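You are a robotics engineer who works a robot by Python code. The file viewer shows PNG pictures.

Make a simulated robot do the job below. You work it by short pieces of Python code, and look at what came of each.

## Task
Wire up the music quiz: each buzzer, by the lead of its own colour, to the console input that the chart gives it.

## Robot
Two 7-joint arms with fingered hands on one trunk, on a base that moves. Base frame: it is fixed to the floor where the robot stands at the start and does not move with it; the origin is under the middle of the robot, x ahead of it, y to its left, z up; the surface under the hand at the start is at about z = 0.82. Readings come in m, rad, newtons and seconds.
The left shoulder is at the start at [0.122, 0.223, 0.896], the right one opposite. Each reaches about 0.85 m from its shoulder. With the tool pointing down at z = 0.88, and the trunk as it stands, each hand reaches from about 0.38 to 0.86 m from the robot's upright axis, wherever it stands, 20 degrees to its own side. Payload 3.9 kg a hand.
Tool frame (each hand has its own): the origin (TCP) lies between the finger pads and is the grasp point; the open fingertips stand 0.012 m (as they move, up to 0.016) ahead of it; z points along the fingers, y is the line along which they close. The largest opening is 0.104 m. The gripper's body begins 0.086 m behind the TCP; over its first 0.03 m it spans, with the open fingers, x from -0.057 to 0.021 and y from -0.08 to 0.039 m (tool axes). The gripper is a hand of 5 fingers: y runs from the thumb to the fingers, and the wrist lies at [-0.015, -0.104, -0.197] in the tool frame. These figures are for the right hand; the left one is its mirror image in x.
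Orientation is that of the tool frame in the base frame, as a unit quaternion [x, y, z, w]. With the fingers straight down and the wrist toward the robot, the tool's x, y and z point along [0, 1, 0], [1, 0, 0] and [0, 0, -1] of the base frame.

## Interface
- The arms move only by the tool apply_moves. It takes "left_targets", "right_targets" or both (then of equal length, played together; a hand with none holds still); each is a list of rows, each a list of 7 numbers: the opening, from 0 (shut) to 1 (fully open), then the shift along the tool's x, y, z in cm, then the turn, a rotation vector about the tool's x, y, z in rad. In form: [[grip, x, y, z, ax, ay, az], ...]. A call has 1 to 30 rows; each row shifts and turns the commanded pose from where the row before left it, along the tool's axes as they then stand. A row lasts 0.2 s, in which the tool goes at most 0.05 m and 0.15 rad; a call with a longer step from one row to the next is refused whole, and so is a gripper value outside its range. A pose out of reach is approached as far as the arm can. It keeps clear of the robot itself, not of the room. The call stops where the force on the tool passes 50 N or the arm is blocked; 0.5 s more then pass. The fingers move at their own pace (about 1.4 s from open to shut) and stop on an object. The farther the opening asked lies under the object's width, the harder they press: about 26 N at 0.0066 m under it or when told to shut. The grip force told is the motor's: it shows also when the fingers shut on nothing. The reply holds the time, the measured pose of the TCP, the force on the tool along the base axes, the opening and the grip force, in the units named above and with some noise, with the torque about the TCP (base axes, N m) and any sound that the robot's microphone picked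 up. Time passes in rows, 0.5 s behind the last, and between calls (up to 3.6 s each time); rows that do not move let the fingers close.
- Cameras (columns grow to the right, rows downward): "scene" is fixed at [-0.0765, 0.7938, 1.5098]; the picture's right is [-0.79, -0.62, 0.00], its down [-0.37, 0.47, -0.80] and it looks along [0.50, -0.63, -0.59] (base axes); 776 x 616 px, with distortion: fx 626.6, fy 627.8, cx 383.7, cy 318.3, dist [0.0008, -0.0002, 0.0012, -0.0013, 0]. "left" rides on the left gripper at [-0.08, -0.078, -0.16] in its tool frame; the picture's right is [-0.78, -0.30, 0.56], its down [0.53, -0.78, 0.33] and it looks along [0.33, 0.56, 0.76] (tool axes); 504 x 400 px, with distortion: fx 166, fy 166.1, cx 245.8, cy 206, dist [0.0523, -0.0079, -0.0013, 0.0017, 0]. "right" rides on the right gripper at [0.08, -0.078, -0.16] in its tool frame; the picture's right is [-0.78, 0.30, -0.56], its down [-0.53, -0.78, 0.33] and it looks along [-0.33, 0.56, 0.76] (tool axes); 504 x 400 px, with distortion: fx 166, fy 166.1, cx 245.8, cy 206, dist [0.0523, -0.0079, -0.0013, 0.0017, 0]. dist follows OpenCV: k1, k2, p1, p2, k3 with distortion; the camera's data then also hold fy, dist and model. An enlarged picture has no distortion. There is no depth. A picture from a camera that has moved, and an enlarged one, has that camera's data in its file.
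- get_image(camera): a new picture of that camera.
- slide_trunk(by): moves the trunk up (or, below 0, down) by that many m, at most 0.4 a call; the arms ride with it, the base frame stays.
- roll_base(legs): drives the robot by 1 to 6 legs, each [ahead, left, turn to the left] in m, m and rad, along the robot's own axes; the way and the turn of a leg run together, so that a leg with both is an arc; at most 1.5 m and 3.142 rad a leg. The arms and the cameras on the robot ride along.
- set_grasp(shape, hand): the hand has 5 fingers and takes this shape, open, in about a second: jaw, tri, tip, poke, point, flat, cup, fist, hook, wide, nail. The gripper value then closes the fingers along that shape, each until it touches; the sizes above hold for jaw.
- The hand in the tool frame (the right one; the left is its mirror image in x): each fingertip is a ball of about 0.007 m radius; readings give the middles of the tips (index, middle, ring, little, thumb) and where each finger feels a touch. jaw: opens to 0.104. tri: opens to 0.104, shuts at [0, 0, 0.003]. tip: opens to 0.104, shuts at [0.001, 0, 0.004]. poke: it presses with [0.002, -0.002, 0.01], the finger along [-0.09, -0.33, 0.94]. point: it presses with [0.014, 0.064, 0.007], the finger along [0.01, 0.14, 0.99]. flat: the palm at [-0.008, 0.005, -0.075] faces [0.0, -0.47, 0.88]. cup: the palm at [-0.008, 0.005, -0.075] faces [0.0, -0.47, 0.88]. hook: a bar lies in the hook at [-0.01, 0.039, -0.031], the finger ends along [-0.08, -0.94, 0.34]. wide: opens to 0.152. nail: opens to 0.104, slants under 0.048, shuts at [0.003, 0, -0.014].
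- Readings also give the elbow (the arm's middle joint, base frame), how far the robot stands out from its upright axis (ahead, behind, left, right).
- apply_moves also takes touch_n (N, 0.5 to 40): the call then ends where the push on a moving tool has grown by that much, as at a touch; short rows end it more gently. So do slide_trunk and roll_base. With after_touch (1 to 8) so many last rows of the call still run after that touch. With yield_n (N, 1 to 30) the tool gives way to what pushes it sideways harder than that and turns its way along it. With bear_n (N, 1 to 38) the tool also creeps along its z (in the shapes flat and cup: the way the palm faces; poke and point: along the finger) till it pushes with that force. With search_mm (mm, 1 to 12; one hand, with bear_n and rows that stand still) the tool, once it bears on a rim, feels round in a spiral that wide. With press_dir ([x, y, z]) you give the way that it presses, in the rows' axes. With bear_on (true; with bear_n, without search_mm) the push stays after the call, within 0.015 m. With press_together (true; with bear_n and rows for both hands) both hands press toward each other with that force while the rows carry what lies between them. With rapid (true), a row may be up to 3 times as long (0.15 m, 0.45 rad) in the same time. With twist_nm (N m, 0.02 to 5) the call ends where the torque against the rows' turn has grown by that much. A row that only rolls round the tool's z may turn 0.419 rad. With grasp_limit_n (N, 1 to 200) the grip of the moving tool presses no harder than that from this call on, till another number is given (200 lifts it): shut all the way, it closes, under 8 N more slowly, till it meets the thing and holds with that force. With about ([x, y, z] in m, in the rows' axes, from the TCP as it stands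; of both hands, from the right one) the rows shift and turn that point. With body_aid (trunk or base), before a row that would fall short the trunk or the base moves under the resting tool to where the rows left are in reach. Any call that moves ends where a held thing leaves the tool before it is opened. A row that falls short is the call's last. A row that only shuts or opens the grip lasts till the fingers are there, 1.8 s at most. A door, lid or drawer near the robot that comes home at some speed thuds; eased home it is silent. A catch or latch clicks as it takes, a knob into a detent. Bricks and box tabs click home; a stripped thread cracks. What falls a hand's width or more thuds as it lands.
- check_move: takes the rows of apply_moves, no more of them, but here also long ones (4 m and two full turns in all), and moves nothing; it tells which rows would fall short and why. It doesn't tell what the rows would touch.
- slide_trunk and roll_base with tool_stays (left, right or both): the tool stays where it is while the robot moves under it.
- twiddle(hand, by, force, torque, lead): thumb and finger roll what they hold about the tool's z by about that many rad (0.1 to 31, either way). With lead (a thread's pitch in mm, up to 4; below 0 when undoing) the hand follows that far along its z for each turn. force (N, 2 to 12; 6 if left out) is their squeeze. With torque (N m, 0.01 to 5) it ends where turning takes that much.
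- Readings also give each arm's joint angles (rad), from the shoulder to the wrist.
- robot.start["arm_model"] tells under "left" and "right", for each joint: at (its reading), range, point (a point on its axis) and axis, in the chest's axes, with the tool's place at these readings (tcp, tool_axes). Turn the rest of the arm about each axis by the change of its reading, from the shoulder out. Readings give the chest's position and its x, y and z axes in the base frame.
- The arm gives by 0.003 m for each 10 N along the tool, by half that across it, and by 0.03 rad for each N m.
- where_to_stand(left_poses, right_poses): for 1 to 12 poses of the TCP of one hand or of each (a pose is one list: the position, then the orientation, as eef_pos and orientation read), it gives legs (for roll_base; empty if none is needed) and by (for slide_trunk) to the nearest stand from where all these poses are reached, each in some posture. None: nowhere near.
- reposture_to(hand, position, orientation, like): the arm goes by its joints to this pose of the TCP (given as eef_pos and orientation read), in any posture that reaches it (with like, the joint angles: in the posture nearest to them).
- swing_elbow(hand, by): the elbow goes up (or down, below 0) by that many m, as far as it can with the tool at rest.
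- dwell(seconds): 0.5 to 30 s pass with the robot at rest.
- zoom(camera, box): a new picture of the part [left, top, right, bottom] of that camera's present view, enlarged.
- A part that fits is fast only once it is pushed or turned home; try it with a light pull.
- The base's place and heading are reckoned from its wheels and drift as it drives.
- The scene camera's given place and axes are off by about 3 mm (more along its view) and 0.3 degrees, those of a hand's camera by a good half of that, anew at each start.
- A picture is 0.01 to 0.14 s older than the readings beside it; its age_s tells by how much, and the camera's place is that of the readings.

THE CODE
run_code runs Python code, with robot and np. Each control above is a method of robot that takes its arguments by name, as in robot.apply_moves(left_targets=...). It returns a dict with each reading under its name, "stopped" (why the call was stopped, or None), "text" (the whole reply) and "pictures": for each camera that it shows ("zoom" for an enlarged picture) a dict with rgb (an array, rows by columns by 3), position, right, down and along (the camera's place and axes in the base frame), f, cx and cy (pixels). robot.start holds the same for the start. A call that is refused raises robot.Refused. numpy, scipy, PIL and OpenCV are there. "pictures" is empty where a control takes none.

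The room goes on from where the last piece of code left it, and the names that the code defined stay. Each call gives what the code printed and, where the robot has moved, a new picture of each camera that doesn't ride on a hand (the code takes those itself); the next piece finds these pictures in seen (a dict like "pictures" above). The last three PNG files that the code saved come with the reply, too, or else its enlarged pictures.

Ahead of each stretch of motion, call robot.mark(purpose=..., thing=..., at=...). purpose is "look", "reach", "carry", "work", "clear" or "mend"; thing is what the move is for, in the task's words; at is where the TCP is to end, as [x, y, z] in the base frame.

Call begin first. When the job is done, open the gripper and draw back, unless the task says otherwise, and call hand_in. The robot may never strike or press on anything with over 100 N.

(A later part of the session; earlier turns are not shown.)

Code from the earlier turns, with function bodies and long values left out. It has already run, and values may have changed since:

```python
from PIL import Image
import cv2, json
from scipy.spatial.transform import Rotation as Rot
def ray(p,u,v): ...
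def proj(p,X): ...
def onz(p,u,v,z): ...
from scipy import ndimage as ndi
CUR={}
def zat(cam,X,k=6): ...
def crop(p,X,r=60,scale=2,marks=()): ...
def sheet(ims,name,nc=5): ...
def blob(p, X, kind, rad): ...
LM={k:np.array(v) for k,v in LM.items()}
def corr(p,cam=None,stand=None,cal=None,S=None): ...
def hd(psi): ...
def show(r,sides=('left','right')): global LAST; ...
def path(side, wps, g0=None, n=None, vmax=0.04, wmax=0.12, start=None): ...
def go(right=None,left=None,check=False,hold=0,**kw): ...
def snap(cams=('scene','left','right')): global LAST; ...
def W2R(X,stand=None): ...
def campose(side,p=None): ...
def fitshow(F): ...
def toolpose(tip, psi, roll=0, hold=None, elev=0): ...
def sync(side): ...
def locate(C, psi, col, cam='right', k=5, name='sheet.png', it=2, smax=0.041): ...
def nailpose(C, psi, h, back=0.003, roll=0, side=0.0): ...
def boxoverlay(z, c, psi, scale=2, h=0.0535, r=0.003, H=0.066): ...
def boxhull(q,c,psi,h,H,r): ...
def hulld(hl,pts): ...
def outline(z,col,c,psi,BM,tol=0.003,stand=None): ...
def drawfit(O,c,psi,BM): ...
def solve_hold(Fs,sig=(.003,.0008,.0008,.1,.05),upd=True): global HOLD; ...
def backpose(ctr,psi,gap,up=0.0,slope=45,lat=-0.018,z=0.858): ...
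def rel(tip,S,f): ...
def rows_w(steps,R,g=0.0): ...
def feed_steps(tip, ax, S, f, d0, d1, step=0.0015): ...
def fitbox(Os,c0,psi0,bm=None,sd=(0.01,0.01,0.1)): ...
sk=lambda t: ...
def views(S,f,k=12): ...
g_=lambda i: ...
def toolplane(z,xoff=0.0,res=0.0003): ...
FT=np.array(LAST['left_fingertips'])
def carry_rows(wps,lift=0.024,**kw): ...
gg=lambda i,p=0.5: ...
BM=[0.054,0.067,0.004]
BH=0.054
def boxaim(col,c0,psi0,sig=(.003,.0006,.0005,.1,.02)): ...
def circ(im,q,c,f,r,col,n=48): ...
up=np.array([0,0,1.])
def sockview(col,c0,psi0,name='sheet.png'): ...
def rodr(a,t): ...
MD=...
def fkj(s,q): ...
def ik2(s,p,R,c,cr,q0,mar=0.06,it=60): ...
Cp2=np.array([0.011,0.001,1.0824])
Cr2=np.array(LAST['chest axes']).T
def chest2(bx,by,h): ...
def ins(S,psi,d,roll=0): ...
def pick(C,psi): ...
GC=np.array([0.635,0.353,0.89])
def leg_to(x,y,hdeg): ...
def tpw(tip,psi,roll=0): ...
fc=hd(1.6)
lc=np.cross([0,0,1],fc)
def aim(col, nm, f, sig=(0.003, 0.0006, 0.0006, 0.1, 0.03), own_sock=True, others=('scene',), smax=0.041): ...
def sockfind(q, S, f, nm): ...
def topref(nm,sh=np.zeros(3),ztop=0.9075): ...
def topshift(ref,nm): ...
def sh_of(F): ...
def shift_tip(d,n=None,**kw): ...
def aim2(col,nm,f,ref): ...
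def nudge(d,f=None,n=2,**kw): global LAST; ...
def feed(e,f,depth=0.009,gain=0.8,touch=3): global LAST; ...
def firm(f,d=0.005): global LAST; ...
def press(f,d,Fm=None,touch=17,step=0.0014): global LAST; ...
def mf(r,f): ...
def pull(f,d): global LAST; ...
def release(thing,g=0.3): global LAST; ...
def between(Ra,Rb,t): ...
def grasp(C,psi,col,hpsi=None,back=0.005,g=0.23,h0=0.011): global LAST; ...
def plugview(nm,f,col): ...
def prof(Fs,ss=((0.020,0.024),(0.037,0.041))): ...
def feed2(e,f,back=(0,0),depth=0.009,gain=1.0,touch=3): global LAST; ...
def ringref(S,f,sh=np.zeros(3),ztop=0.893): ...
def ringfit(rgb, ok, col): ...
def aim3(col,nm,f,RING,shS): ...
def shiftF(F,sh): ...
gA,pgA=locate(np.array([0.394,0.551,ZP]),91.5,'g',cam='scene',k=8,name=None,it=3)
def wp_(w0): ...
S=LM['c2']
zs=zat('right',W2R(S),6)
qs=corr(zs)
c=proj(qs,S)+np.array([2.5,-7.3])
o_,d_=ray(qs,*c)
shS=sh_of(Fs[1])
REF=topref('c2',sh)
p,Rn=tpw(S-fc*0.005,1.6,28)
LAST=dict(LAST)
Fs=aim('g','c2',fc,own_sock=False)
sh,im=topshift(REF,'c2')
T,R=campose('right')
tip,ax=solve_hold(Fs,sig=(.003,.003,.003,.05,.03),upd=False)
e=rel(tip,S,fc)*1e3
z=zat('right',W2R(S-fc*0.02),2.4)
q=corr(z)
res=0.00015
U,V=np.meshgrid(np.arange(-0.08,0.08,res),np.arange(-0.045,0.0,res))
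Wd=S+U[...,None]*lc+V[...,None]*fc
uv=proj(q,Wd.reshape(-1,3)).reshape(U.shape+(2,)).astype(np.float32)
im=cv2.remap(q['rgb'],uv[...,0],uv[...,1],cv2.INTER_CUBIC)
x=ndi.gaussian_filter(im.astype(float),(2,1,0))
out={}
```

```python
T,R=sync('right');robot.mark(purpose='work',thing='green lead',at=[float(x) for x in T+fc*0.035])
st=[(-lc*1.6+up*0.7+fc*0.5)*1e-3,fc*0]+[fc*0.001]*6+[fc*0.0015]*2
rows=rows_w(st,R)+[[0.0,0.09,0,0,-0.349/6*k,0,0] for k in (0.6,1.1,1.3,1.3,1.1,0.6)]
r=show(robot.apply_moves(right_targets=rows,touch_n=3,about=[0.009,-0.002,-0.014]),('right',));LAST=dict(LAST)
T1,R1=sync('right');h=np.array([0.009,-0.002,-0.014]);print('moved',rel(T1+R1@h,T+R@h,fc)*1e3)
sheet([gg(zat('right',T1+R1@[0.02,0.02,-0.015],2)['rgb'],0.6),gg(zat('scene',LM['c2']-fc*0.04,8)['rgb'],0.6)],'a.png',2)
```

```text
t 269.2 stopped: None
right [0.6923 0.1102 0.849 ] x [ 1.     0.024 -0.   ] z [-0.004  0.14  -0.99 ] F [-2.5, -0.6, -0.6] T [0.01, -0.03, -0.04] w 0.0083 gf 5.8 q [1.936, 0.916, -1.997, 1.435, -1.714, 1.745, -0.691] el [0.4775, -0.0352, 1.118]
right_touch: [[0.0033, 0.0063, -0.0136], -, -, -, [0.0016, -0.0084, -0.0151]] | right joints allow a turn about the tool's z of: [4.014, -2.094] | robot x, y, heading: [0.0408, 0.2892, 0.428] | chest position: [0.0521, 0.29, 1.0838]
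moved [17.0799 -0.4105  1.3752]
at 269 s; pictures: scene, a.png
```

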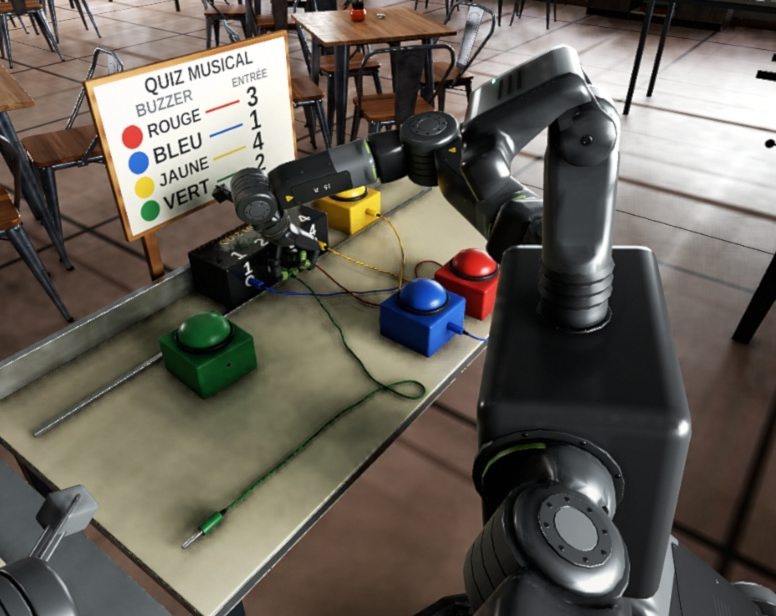

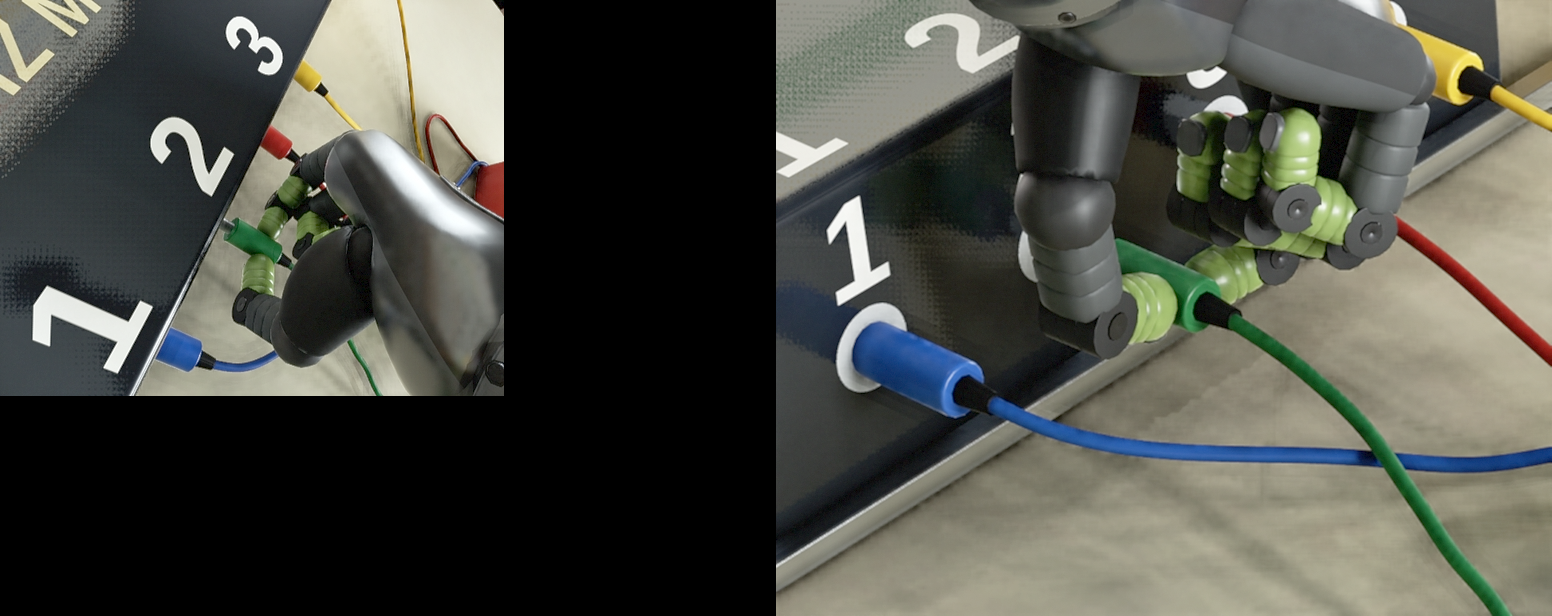

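```python
Fm=firm(fc);plugview('c2',fc,'g')
```

```text
t 270.9 stopped: None
right [0.6957 0.1095 0.847 ] x [ 1.     0.024 -0.   ] z [-0.004  0.14  -0.99 ] F [-3.5, -0.9, -0.4] T [-0.01, -0.06, -0.05] w 0.0066 gf 23.6 q [1.93, 0.908, -1.997, 1.412, -1.716, 1.742, -0.703] el [0.475, -0.0337, 1.1209]
left_mean force: [-0.09, 0.35, 0.01] | right_mean force: [-3.51, -0.47, -0.33] | right_touch: [[0.0029, 0.0054, -0.0147], -, -, -, [0.0021, -0.0082, -0.0141]] | right joints allow a turn about the tool's z of: [4.014, -2.094] | robot x, y, heading: [0.0409, 0.2892, 0.428] | chest position: [0.0518, 0.2898, 1.0838]
moved [ 3.9 -0.9  0.3] force (in,left,up) [-3.5 -0.4 -0.3]
at 271 s; pictures: scene, sheet.png
```

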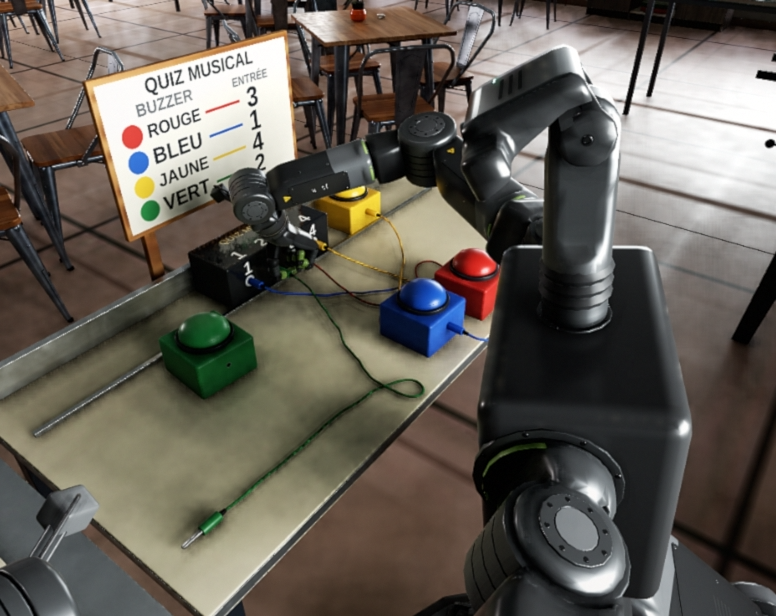

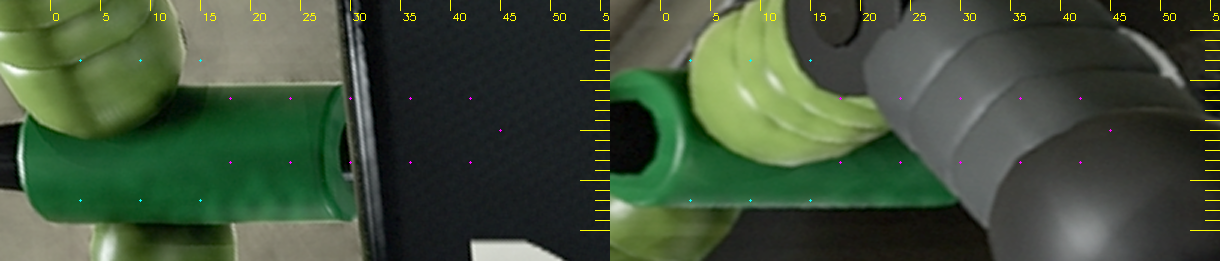

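```python
r=press(fc,0.0215,Fm,touch=16)
```

```text
t 274.7 stopped: None
right [0.7142 0.1117 0.8479] x [ 1.     0.026 -0.   ] z [-0.004  0.14  -0.99 ] F [-9.7, 0.4, 0.0] T [0.02, -0.14, -0.03] w 0.0063 gf 24.2 q [1.913, 0.866, -1.99, 1.311, -1.717, 1.726, -0.763] el [0.479, -0.0206, 1.1216]
left_mean force: [0.01, -0.33, 0.04] | right_mean force: [-10.74, 0.55, -0.43] | right_touch: [[0.0034, 0.0061, -0.0146], -, -, -, [0.0021, -0.008, -0.0149]] | right joints allow a turn about the tool's z of: [1.047, -2.094] | robot x, y, heading: [0.0409, 0.2892, 0.428] | chest position: [0.0503, 0.2916, 1.0817] | heard: snap
moved [16.9  0.8  1.6]
at 275 s; pictures: scene
```

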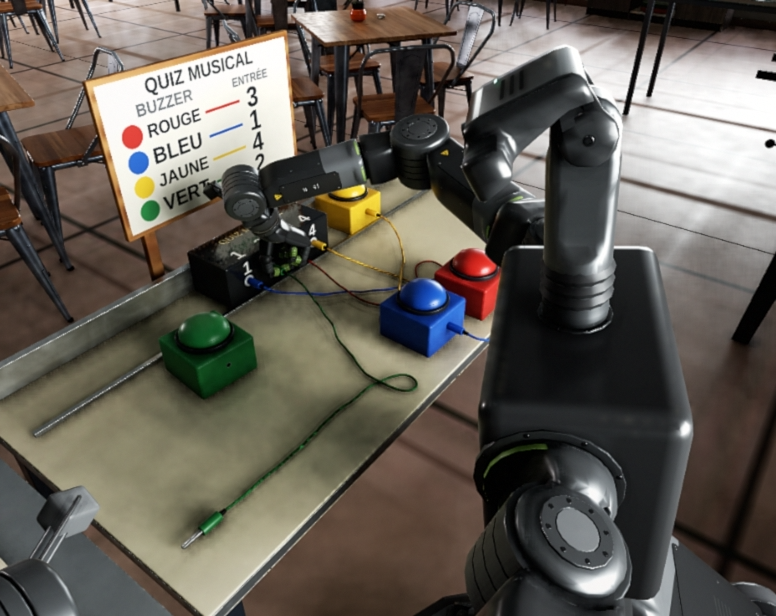

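```python
r=pull(fc,0.0092)
snap();gA,pgA=locate(gA,pgA,'g',cam='scene',k=8,name='b.png',it=3)
print(GC,LM['gs'],BH,FT)
```

```text
t 276.0 stopped: None
right [0.7116 0.1107 0.8473] x [1.    0.028 0.002] z [-0.002  0.14  -0.99 ] F [4.3, 0.2, 0.4] T [0.01, 0.06, 0.05] w 0.0063 gf 23.8 q [1.934, 0.874, -2.019, 1.344, -1.705, 1.716, -0.742] el [0.4793, -0.0255, 1.1264]
left_mean force: [0.0, 0.22, 0.16] | right_mean force: [4.46, 0.86, 0.3] | right_touch: [[0.0038, 0.0049, -0.0143], -, -, -, [0.0028, -0.0083, -0.0149]] | right joints allow a turn about the tool's z of: [1.222, -2.094] | robot x, y, heading: [0.041, 0.2893, 0.428] | chest position: [0.0537, 0.2906, 1.0839]
moved [-2.5 -0.4 -2.5] force [4.5 0.7 0.3]
plug [0.3952 0.5507 0.8278] 91.5 last fit 0.05 0.23 15.02
[0.635 0.353 0.89 ] [0.581  0.357  0.8608] 0.054 [[-0.0119  0.0971 -0.0255]
 [ 0.0113  0.106  -0.019 ]
 [ 0.0335  0.0983 -0.0236]
 [ 0.055   0.0755 -0.0352]
 [-0.0414  0.057  -0.0471]]
at 276 s; pictures: scene, b.png
```

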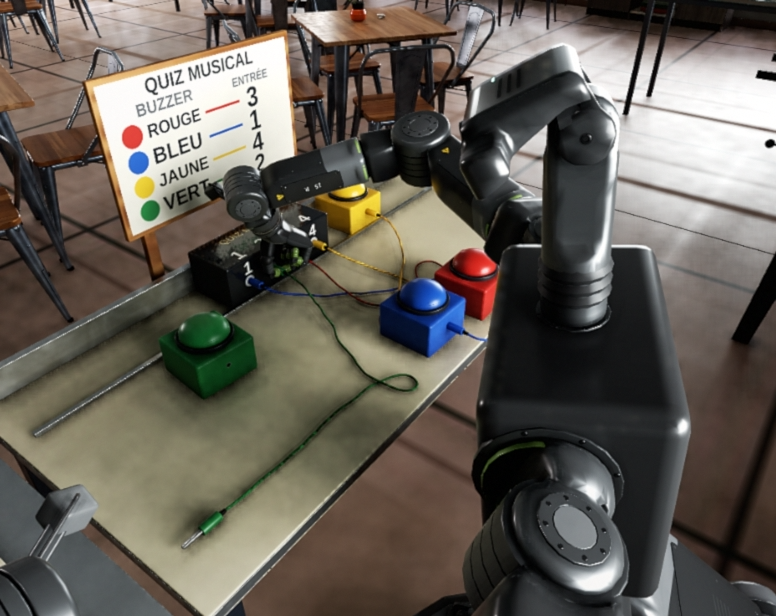

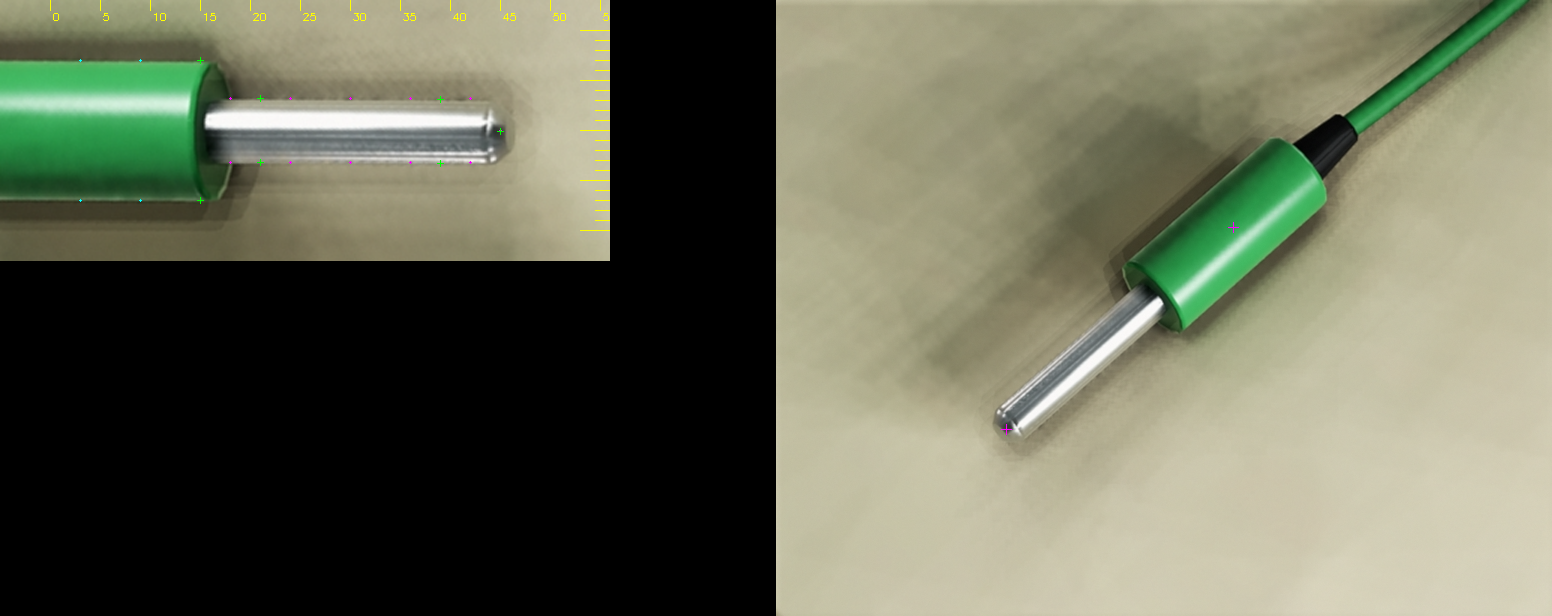

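```python
fg=hd(-4.2);GS=LM['gs']
H0=(np.array([0.008,-0.002,-0.014]),np.array([1.,0,0]))
qR0=np.array(LAST['right_joint angles']);qL0=np.array(LAST['left_joint angles'])
print(Cp2,Cr2,LAST['chest position'],LAST['robot x, y, heading'])
print(MD['left']['lim'].T,MD['right']['lim'].T)
RP={ro:[toolpose(GS+fg*d,-4.2,ro,H0) for d in (-0.05,0.036)] for ro in (0,28)}
LP={sl:[backpose(GC,-4.2,0.015,0.03,slope=sl,z=0.86),backpose(GC,-4.2,-0.012,0,slope=sl,z=0.86)] for sl in (35,45,55)}
import itertools,time
t0=time.time();seedsL=[qL0,np.array([1.5,0.8,-1.5,1.0,1.4,-1.0,0.3]),np.array([1.2,0.3,-1.0,0.8,0.5,-0.5,0.0])]
for h in (10,0,-10,-20,-30):
  for bx,by in ((0.06,0.30),(0.09,0.30),(0.09,0.34),(0.12,0.26),(0.12,0.31),(0.15,0.28)):
    c,cr=chest2(bx,by,h)
    er={ro:max(ik2('right',p,R_,c,cr,qR0)[1] for p,R_ in RP[ro]) for ro in RP}
    el={sl:max(min(ik2('left',p,R_,c,cr,s_)[1] for s_ in seedsL) for p,R_ in LP[sl]) for sl in LP}
    print(h,bx,by,'leg %.3f'%np.hypot(bx-0.35,by-0.575),{k:round(v*1e3,1) for k,v in er.items()},{k:round(v*1e3,1) for k,v in el.items()})
print(time.time()-t0)
pq=lambda p,R_:[float(x) for x in np.r_[W2R(p),Rot.from_matrix(R_).as_quat()]]
r=robot.where_to_stand(left_poses=[pq(*x) for x in LP[35]],right_poses=[pq(*x) for x in RP[28]]);print(r['text'])
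r=robot.where_to_stand(left_poses=[pq(*x) for x in LP[55]],right_poses=[pq(*x) for x in RP[28]]);print(r['text'])
```

```text
[0.011  0.001  1.0824] [[ 0.9908  0.      0.1355]
 [-0.0002  1.      0.0016]
 [-0.1355 -0.0016  0.9908]] [0.0537, 0.2906, 1.0839] [0.041, 0.2893, 0.428]
[[-1.1519 -0.4014 -2.5656  0.0349 -2.8623 -2.0071 -3.002 ]
 [ 2.9671  2.5656  2.5656  2.5133  2.8623  2.0071  3.002 ]] [[-1.1519 -0.4014 -2.5656  0.0349 -2.8623 -2.0071 -3.002 ]
 [ 2.9671  2.5656  2.5656  2.5133  2.8623  2.0071  3.002 ]]
10 0.06 0.3 leg 0.400 {0: np.float64(0.0), 28: np.float64(0.2)} {35: np.float64(82.1), 45: np.float64(78.8), 55: np.float64(77.6)}
10 0.09 0.3 leg 0.378 {0: np.float64(0.1), 28: np.float64(0.0)} {35: np.float64(59.1), 45: np.float64(54.7), 55: np.float64(55.0)}
10 0.09 0.34 leg 0.350 {0: np.float64(0.1), 28: np.float64(0.0)} {35: np.float64(56.9), 45: np.float64(55.1), 55: np.float64(55.6)}
10 0.12 0.26 leg 0.390 {0: np.float64(0.1), 28: np.float64(0.1)} {35: np.float64(48.3), 45: np.float64(33.6), 55: np.float64(30.7)}
10 0.12 0.31 leg 0.351 {0: np.float64(0.0), 28: np.float64(0.0)} {35: np.float64(34.6), 45: np.float64(30.7), 55: np.float64(32.4)}
10 0.15 0.28 leg 0.356 {0: np.float64(0.0), 28: np.float64(0.0)} {35: np.float64(13.8), 45: np.float64(9.3), 55: np.float64(7.4)}
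0 0.06 0.3 leg 0.400 {0: np.float64(0.0), 28: np.float64(0.1)} {35: np.float64(50.7), 45: np.float64(47.3), 55: np.float64(46.2)}
0 0.09 0.3 leg 0.378 {0: np.float64(0.2), 28: np.float64(0.0)} {35: np.float64(30.9), 45: np.float64(23.7), 55: np.float64(22.4)}
0 0.09 0.34 leg 0.350 {0: np.float64(0.0), 28: np.float64(0.0)} {35: np.float64(25.2), 45: np.float64(23.1), 55: np.float64(23.9)}
0 0.12 0.26 leg 0.390 {0: np.float64(9.9), 28: np.float64(0.0)} {35: np.float64(10.6), 45: np.float64(5.0), 55: np.float64(1.2)}
0 0.12 0.31 leg 0.351 {0: np.float64(0.1), 28: np.float64(0.1)} {35: np.float64(3.8), 45: np.float64(0.1), 55: np.float64(0.1)}
0 0.15 0.28 leg 0.356 {0: np.float64(0.0), 28: np.float64(0.0)} {35: np.float64(0.0), 45: np.float64(0.0), 55: np.float64(0.0)}
-10 0.06 0.3 leg 0.400 {0: np.float64(42.5), 28: np.float64(0.1)} {35: np.float64(22.4), 45: np.float64(18.2), 55: np.float64(16.4)}
-10 0.09 0.3 leg 0.378 {0: np.float64(33.7), 28: np.float64(0.1)} {35: np.float64(0.1), 45: np.float64(0.1), 55: np.float64(0.1)}
-10 0.09 0.34 leg 0.350 {0: np.float64(8.4), 28: np.float64(0.1)} {35: np.float64(0.1), 45: np.float64(0.0), 55: np.float64(0.0)}
-10 0.12 0.26 leg 0.390 {0: np.float64(53.5), 28: np.float64(0.1)} {35: np.float64(0.0), 45: np.float64(0.1), 55: np.float64(0.0)}
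-10 0.12 0.31 leg 0.351 {0: np.float64(20.1), 28: np.float64(0.1)} {35: np.float64(0.1), 45: np.float64(0.0), 55: np.float64(0.0)}
-10 0.15 0.28 leg 0.356 {0: np.float64(34.6), 28: np.float64(0.1)} {35: np.float64(0.0), 45: np.float64(0.0), 55: np.float64(0.0)}
-20 0.06 0.3 leg 0.400 {0: np.float64(88.8), 28: np.float64(22.5)} {35: np.float64(0.2), 45: np.float64(0.1), 55: np.float64(0.1)}
-20 0.09 0.3 leg 0.378 {0: np.float64(78.9), 28: np.float64(9.9)} {35: np.float64(0.0), 45: np.float64(0.0), 55: np.float64(0.0)}
-20 0.09 0.34 leg 0.350 {0: np.float64(52.4), 28: np.float64(0.0)} {35: np.float64(0.0), 45: np.float64(0.0), 55: np.float64(0.0)}
-20 0.12 0.26 leg 0.390 {0: np.float64(98.6), 28: np.float64(36.7)} {35: np.float64(0.0), 45: np.float64(0.1), 55: np.float64(0.0)}
-20 0.12 0.31 leg 0.351 {0: np.float64(63.8), 28: np.float64(0.1)} {35: np.float64(0.0), 45: np.float64(0.0), 55: np.float64(0.0)}
-20 0.15 0.28 leg 0.356 {0: np.float64(78.0), 28: np.float64(4.3)} {35: np.float64(0.0), 45: np.float64(0.0), 55: np.float64(0.0)}
-30 0.06 0.3 leg 0.400 {0: np.float64(136.7), 28: np.float64(87.1)} {35: np.float64(0.1), 45: np.float64(0.0), 55: np.float64(0.0)}
-30 0.09 0.3 leg 0.378 {0: np.float64(125.2), 28: np.float64(74.3)} {35: np.float64(0.0), 45: np.float64(0.0), 55: np.float64(0.0)}
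-30 0.09 0.34 leg 0.350 {0: np.float64(98.1), 28: np.float64(42.6)} {35: np.float64(0.0), 45: np.float64(0.0), 55: np.float64(0.0)}
-30 0.12 0.26 leg 0.390 {0: np.float64(144.0), 28: np.float64(94.5)} {35: np.float64(0.0), 45: np.float64(0.0), 55: np.float64(0.0)}
-30 0.12 0.31 leg 0.351 {0: np.float64(108.4), 28: np.float64(53.4)} {35: np.float64(0.0), 45: np.float64(0.0), 55: np.float64(0.0)}
-30 0.15 0.28 leg 0.356 {0: np.float64(121.4), 28: np.float64(69.1)} {35: np.float64(0.0), 45: np.float64(0.0), 55: np.float64(0.0)}
7.979949235916138
legs: [[0.15, -0.15, 0.0], [0.0, 0.0, -0.524]]
by: 0.0
legs: [[0.15, -0.075, 0.0], [0.0, 0.0, -0.524]]
by: 0.0
at 276 s; pictures: scene
```

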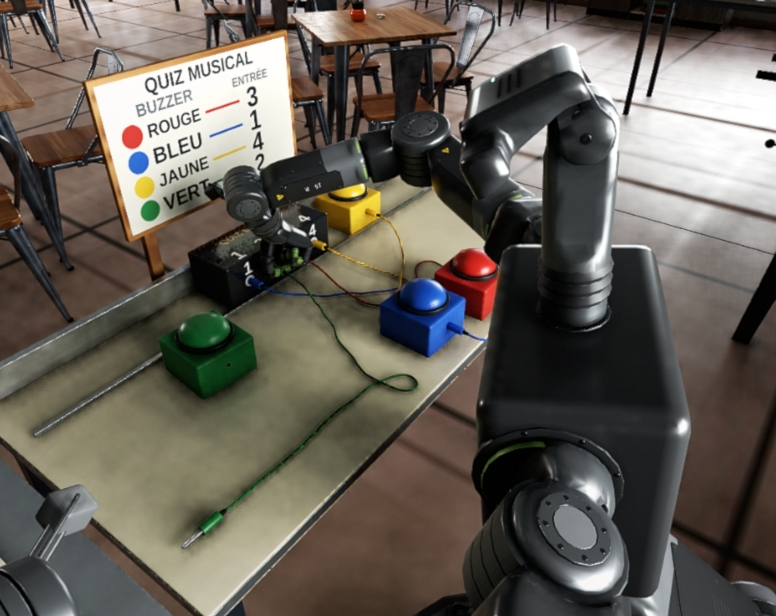

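```python
for bx,by,h in ((0.12,0.31,-10),(0.13,0.30,-8),(0.14,0.295,-6),(0.14,0.295,-10),(0.15,0.285,-6)):
    c,cr=chest2(bx,by,h);print(bx,by,h,'leg %.3f'%np.hypot(bx-0.35,by-0.575))
    for p,R_ in RP[28]:
        q,e,P_=ik2('right',p,R_,c,cr,qR0);print('  R',q.round(2),round(e*1e3,1),P_[3].round(2))
    for sl in (35,50):
        p,R_=LP[sl][1]
        q,e,P_=ik2('left',p,R_,c,cr,qL0);print('  L',sl,q.round(2),round(e*1e3,1),P_[3].round(2),P_[5].round(2),round(np.linalg.norm(P_[5]-P_[1]),3))
Image.fromarray(gg(CUR['left']['rgb'],0.8)).save('a.png')
```

```text
0.12 0.31 -10 leg 0.351
  R [ 1.84 -0.08 -1.71  1.72 -1.44  1.56  0.11] 0.0 [0.45 0.07 1.12]
  R [ 1.81 -0.1  -1.72  1.41 -1.47  1.59 -0.18] 0.1 [0.46 0.08 1.11]
  L 35 [ 1.57  0.71 -1.55  1.03  2.54 -1.64  0.15] 0.0 [0.5  0.67 1.04] [0.77 0.55 1.01] 0.569
Traceback (most recent call last):
  File "code145", line 6, in <module>
    p,R_=LP[sl][1]
         ~~^^^^
KeyError: 50
at 276 s; pictures: none, as the robot has not moved
```

```python
for bx,by,h in ((0.12,0.31,-10),(0.13,0.30,-8),(0.14,0.295,-6),(0.14,0.295,-10),(0.15,0.285,-6)):
    c,cr=chest2(bx,by,h);print(bx,by,h,'leg %.3f'%np.hypot(bx-0.35,by-0.575))
    for p,R_ in RP[28]:
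        q,e,P_=ik2('right',p,R_,c,cr,qR0);print('  R',q.round(2),round(e*1e3,1),P_[3].round(2))
    for sl in (35,45):
        p,R_=LP[sl][1]
        q,e,P_=ik2('left',p,R_,c,cr,qL0);print('  L',sl,q.round(2),round(e*1e3,1),P_[3].round(2),P_[5].round(2),round(np.linalg.norm(P_[5]-P_[1]),3))
Image.fromarray(gg(CUR['left']['rgb'],0.8)).save('a.png')
```

```text
0.12 0.31 -10 leg 0.351
  R [ 1.84 -0.08 -1.71  1.72 -1.44  1.56  0.11] 0.0 [0.45 0.07 1.12]
  R [ 1.81 -0.1  -1.72  1.41 -1.47  1.59 -0.18] 0.1 [0.46 0.08 1.11]
  L 35 [ 1.57  0.71 -1.55  1.03  2.54 -1.64  0.15] 0.0 [0.5  0.67 1.04] [0.77 0.55 1.01] 0.569
  L 45 [ 1.63  0.67 -1.54  1.07  2.41 -1.66  0.31] 0.0 [0.5  0.66 1.06] [0.77 0.52 1.05] 0.563
0.13 0.3 -8 leg 0.352
  R [ 1.84 -0.07 -1.71  1.75 -1.44  1.56  0.17] 0.0 [0.47 0.07 1.12]
  R [ 1.82 -0.08 -1.72  1.46 -1.46  1.58 -0.12] 0.1 [0.47 0.07 1.11]
  L 35 [ 1.57  0.69 -1.55  1.04  2.54 -1.65  0.15] 0.0 [0.5  0.67 1.04] [0.77 0.55 1.01] 0.567
  L 45 [ 1.63  0.66 -1.54  1.08  2.41 -1.67  0.31] 0.0 [0.5  0.66 1.06] [0.77 0.52 1.05] 0.561
0.14 0.295 -6 leg 0.350
  R [ 1.84 -0.05 -1.71  1.8  -1.43  1.55  0.23] 0.0 [0.49 0.07 1.12]
  R [ 1.82 -0.04 -1.72  1.52 -1.45  1.58 -0.06] 0.1 [0.49 0.07 1.11]
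  L 35 [ 1.57  0.67 -1.55  1.06  2.53 -1.65  0.15] 0.0 [0.5  0.67 1.04] [0.77 0.55 1.01] 0.564
  L 45 [ 1.63  0.64 -1.54  1.1   2.41 -1.66  0.32] 0.0 [0.5  0.66 1.06] [0.77 0.52 1.05] 0.558
0.14 0.295 -10 leg 0.350
  R [ 1.84 -0.12 -1.7   1.74 -1.44  1.56  0.17] 0.0 [0.47 0.07 1.12]
  R [ 1.82 -0.13 -1.71  1.45 -1.46  1.58 -0.11] 0.0 [0.48 0.07 1.11]
  L 35 [ 1.58  0.8  -1.57  1.16  2.55 -1.6   0.16] 0.0 [0.5  0.68 1.05] [0.77 0.55 1.01] 0.55
  L 45 [ 1.63  0.76 -1.55  1.2   2.42 -1.63  0.34] 0.1 [0.51 0.67 1.06] [0.77 0.52 1.05] 0.543
0.15 0.285 -6 leg 0.352
  R [ 1.84 -0.09 -1.7   1.8  -1.43  1.55  0.26] 0.0 [0.5  0.07 1.12]
  R [ 1.82 -0.07 -1.72  1.53 -1.45  1.58 -0.02] 0.1 [0.5  0.07 1.11]
  L 35 [ 1.58  0.72 -1.56  1.12  2.54 -1.63  0.15] 0.0 [0.5  0.68 1.04] [0.77 0.55 1.01] 0.555
  L 45 [ 1.63  0.69 -1.55  1.17  2.42 -1.65  0.32] 0.2 [0.51 0.67 1.06] [0.77 0.52 1.05] 0.548
at 276 s; pictures: a.png
```

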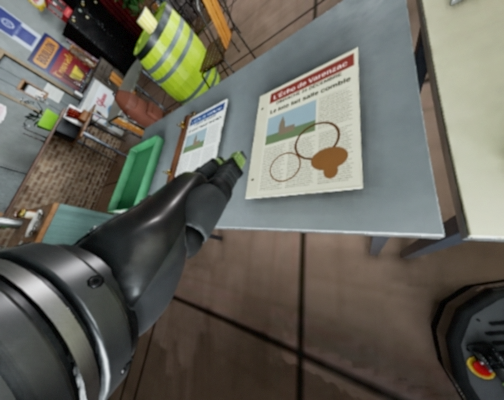

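```python
T0,R0=sync('right');w0=(T0-R0[:,2]*0.03-R0[:,0]*0.01,R0,0.26)
gA2=gA+[0.0027,0.0,0]
pa,Ra=nailpose(gA2,pgA,0.055)
def wp_(w0): return [w0,(np.array([0.635,0.14,0.945]),between(R0,Ra,0.18),0.25),(np.array([0.49,0.35,0.955]),between(R0,Ra,0.65),0.23),(pa+[0.006,-0.022,0.03],between(R0,Ra,0.97),0.23),(pa,Ra,0.23)]
r=go(right=wp_(w0),check=True)
if 'every row is in reach' in r['text'] and len(path('right',wp_(w0)))<30:
    w0=release('green lead',0.26)
    robot.mark(purpose='reach',thing='green lead',at=[float(x) for x in nailpose(gA2,pgA,0.006)[0]])
    r=go(right=wp_(w0),hold=1)
    LAST=dict(LAST);sync('right');snap()
    C,psi=locate(gA2,pgA,'g',it=3)
    zz=zat('right',W2R(LM['gs']),3);sheet([gg(zz['rgb'],0.7),gg(zat('scene',LM['gs'],5)['rgb'],0.7)],'a.png',2)
```

```text
20 rows: every row is in reach
right fingertips at the last pose, as now bent (base frame): [[0.403, 0.551, 0.879], [0.392, 0.539, 0.923], [0.39, 0.522, 0.93], [0.39, 0.51, 0.936], [0.381, 0.55, 0.88]]
t 278.4 stopped: None
left_mean force: [-0.1, 0.08, 0.02] | right_mean force: [0.25, -0.01, 0.18] | right joints allow a turn about the tool's z of: [1.222, -2.094] | robot x, y, heading: [0.0409, 0.2892, 0.428] | chest position: [0.0526, 0.2904, 1.0842]
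t 283.4 stopped: None
right [0.3927 0.5442 0.8629] x [-0.025  1.     0.004] z [ 0.001  0.004 -1.   ] F [0.1, -0.7, 0.1] T [0.02, -0.02, 0.03] w 0.0246 gf 0.1 q [1.888, -0.086, -1.799, 1.756, -1.939, 1.696, -0.897] el [0.4489, 0.2751, 1.1374]
right joints allow a turn about the tool's z of: [4.887, -1.745] | robot x, y, heading: [0.0408, 0.2892, 0.428] | chest position: [0.0498, 0.2928, 1.0868]
plug [0.3991 0.5501 0.8278] 91.9 last fit 0.05 0.06 14.97
at 283 s; pictures: scene, sheet.png, a.png
```

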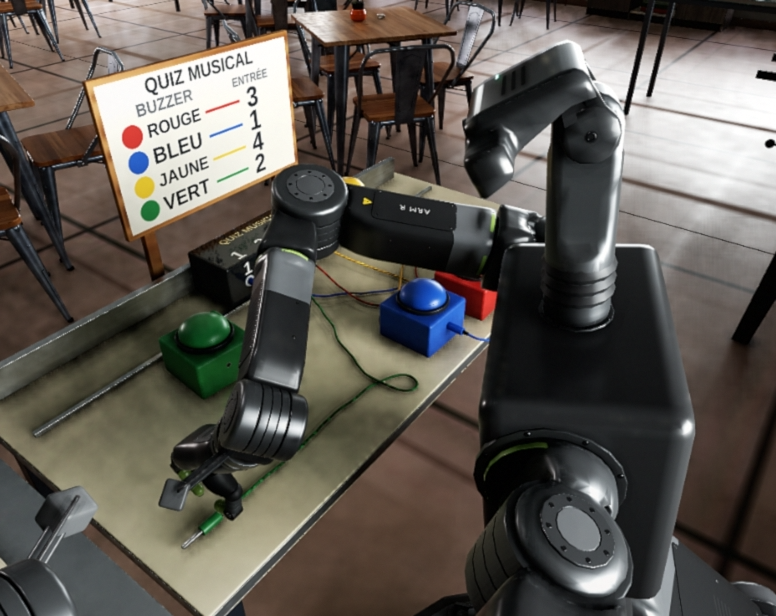

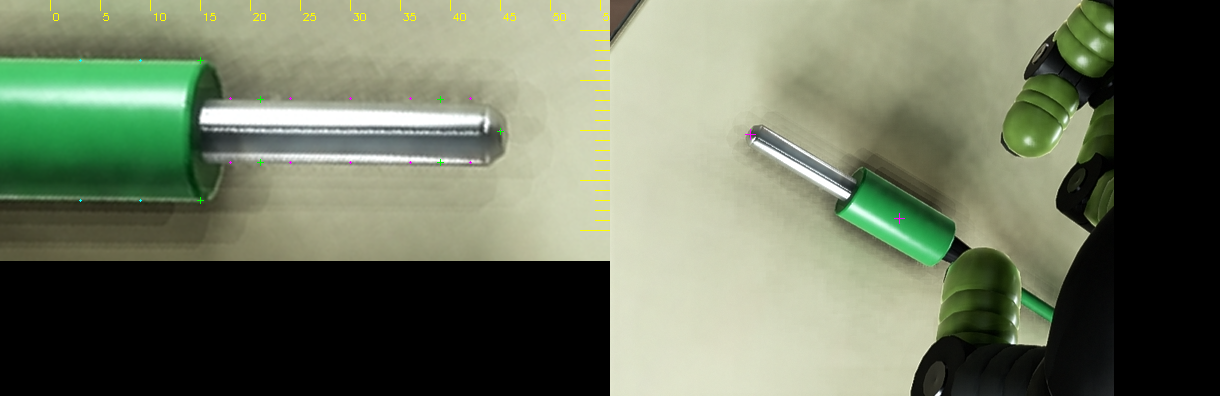

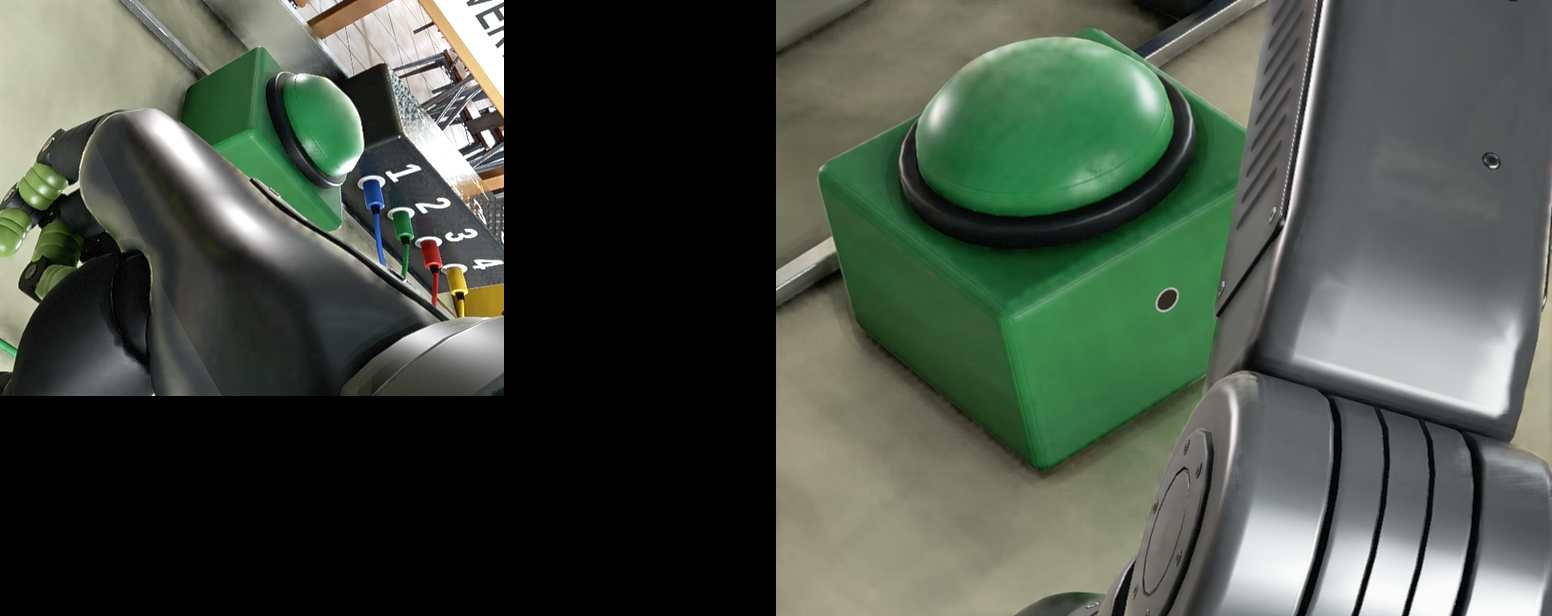

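```python
zb=zat('scene',np.r_[GC[:2],0.86],4.5);O=outline(zb,'g',GC,-4.2,BM,0.004);bb=fitbox([O],GC,-4.2,bm=BM);print(bb,len(O['pts']))
zs=zat('scene',LM['gs'],8);qs=corr(zs);c=blob(qs,LM['gs'],'hole',0.014);print('socket on z',onz(qs,*c,0.8608) if c is not None else None, np.r_[(bb[0]-hd(bb[1])*BM[0])[:2],0.8608])
Image.fromarray(drawfit(O,bb[0],bb[1],BM)).save('a.png')
res=grasp(C,91.3,'g')
```

```text
(array([0.637 , 0.3532, 0.89  ]), np.float64(-4.140126175043581), np.float64(0.10185207805116812)) 128
socket on z [0.581  0.357  0.8608] [0.5831 0.3571 0.8608]
aim [0.3964 0.543  0.8175]
t 287.4 stopped: stopped in row 14 (right hand): the force on the tool changed by as much as was asked; the commanded pose now lies on the row's line, as far along as the tool got
right [0.3968 0.5426 0.8139] x [-0.023  1.    -0.001] z [-0.004 -0.001 -1.   ] F [-0.9, -0.4, -0.5] T [-0.02, -0.03, -0.02] w 0.0243 gf 0.0 q [1.627, -0.052, -1.714, 1.731, -2.19, 1.822, -0.977] el [0.4613, 0.2696, 1.0529]
right_touch: [[0.0061, 0.0148, -0.006], -, -, -, -] | right joints allow a turn about the tool's z of: [4.363, -1.745] | robot x, y, heading: [0.0409, 0.2893, 0.428] | chest position: [0.0511, 0.293, 1.0847] | stopped in row 14 (right hand): the force on the tool changed by as much as was asked; the commanded pose now lies on the row's line, as far along as the tool got
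t 289.5 stopped: None
right [0.3971 0.5424 0.8121] x [-0.023  1.     0.   ] z [-0.003 -0.    -1.   ] F [-0.2, -2.3, 3.5] T [0.01, -0.04, -0.04] w 0.01 gf 6.1 q [1.627, -0.052, -1.716, 1.733, -2.192, 1.822, -0.974] el [0.4613, 0.2738, 1.0542]
left_mean force: [-0.12, 0.39, 0.11] | right_mean force: [0.28, -0.59, 3.17] | right_touch: [[0.0048, 0.0085, -0.0108], -, -, -, [0.0031, -0.0084, -0.0148]] | right joints allow a turn about the tool's z of: [4.363, -1.745] | robot x, y, heading: [0.0409, 0.2892, 0.428] | chest position: [0.0509, 0.2927, 1.0848]
[0.3966 0.5426 0.8125] [0.0039, 0.0112, -0.0139] [0.0022, -0.0137, -0.0148]
plug [0.3977 0.5504 0.8278] 92.3 last fit 0.05 0.23 14.95
hold (array([ 0.0082, -0.0021, -0.0153]), array([ 0.9999, -0.0159,  0.0006])) tip [ 0.0532 -0.0028 -0.0152]
at 290 s; pictures: scene, a.png, sheet.png
```

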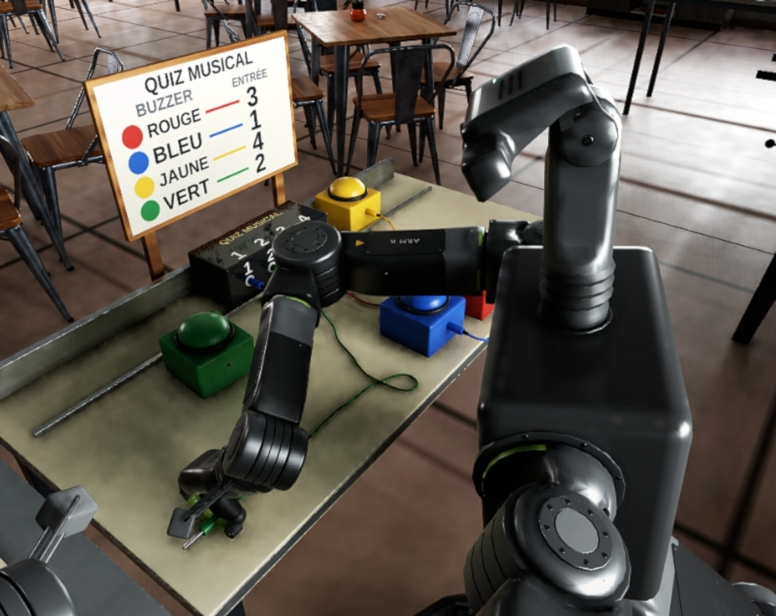

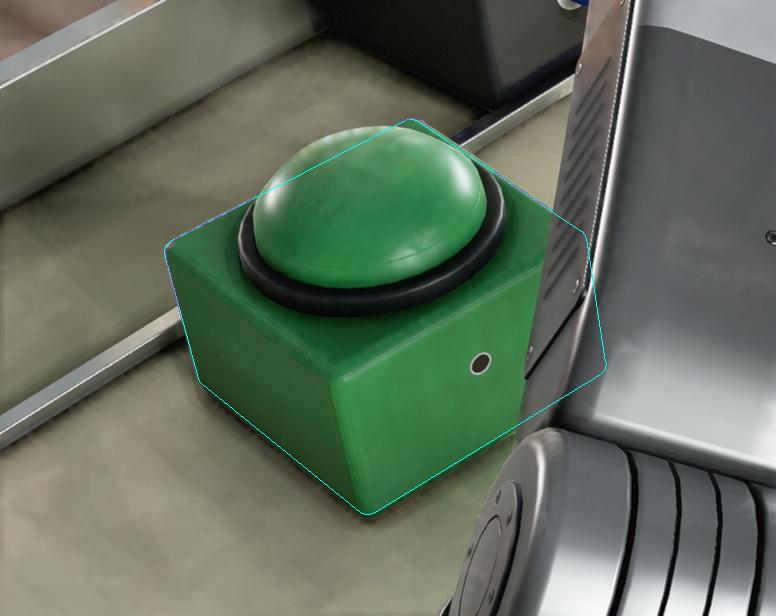

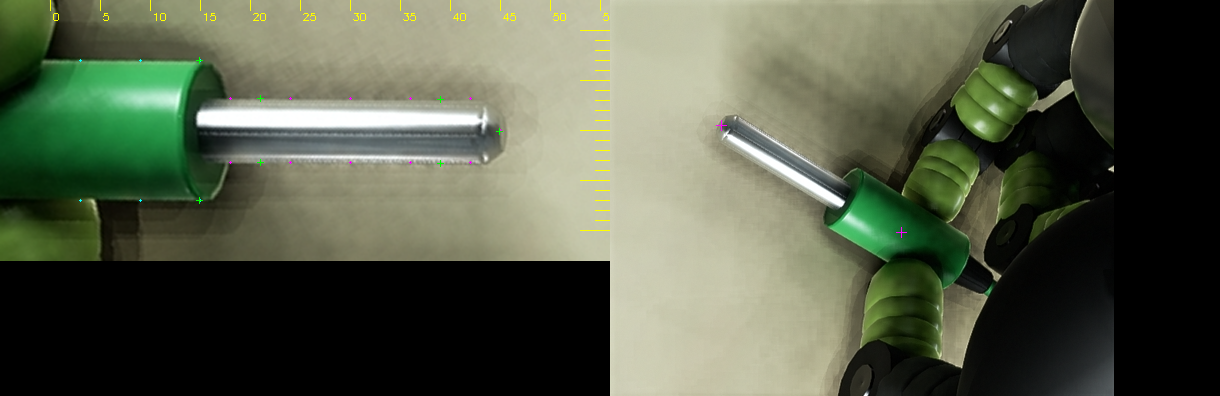

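```python
T0,R0=sync('right')
pe,Re=tpw(GS-fg*0.055+up*0.001,-4.2,28);print(pe)
W=[(T0+[0,0,0.02],R0,0),(np.array([0.43,0.49,0.885]),between(R0,Re,0.3),0),(pe+[-0.005,0.035,0.03],between(R0,Re,0.85),0),(pe,Re,0)]
r=go(right=W,check=True,vmax=0.022,wmax=0.09)
if 'every row is in reach' in r['text'] and len(path('right',W,vmax=0.022,wmax=0.09))<30:
    robot.mark(purpose='carry',thing='green lead',at=[float(x) for x in pe+fg*0.05])
    r=go(right=W,vmax=0.022,wmax=0.09,hold=1,grasp_limit_n=6.5)
    LAST=dict(LAST);sync('right')
    Fs=aim('g','gs',fg);prof(Fs)
```

```text
[0.4701 0.3707 0.8474]
26 rows: every row is in reach
right fingertips at the last pose, as now bent (base frame): [[0.473, 0.354, 0.853], [0.461, 0.348, 0.898], [0.444, 0.349, 0.905], [0.433, 0.347, 0.91], [0.474, 0.376, 0.866]]
t 295.1 stopped: None
right [0.4701 0.3718 0.8468] x [ 0.996 -0.089 -0.007] z [ 0.035  0.461 -0.887] F [0.2, -0.4, -0.7] T [-0.01, -0.01, 0.0] w 0.0086 gf 6.6 q [1.815, 0.574, -1.738, 1.958, -1.463, 1.588, 0.316] el [0.5067, 0.0753, 1.1118]
right_touch: [[0.0038, 0.0052, -0.0134], -, -, -, [0.003, -0.0091, -0.0125]] | right joints allow a turn about the tool's z of: [2.967, -1.92] | robot x, y, heading: [0.0409, 0.2892, 0.428] | chest position: [0.0526, 0.2923, 1.0858]
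right socket shift mm [-7.6 -1.2 -1.7]
right t0 0.1 k -0.8 sb 8.72 n [-0.   -1.   -0.01]
scene socket shift mm [ 0. -0.  0.]
scene t0 -2.75 k 2.46 sb nan n [-0.   -0.86  0.51]
at 295 s; pictures: scene, sheet.png, prof.png
```

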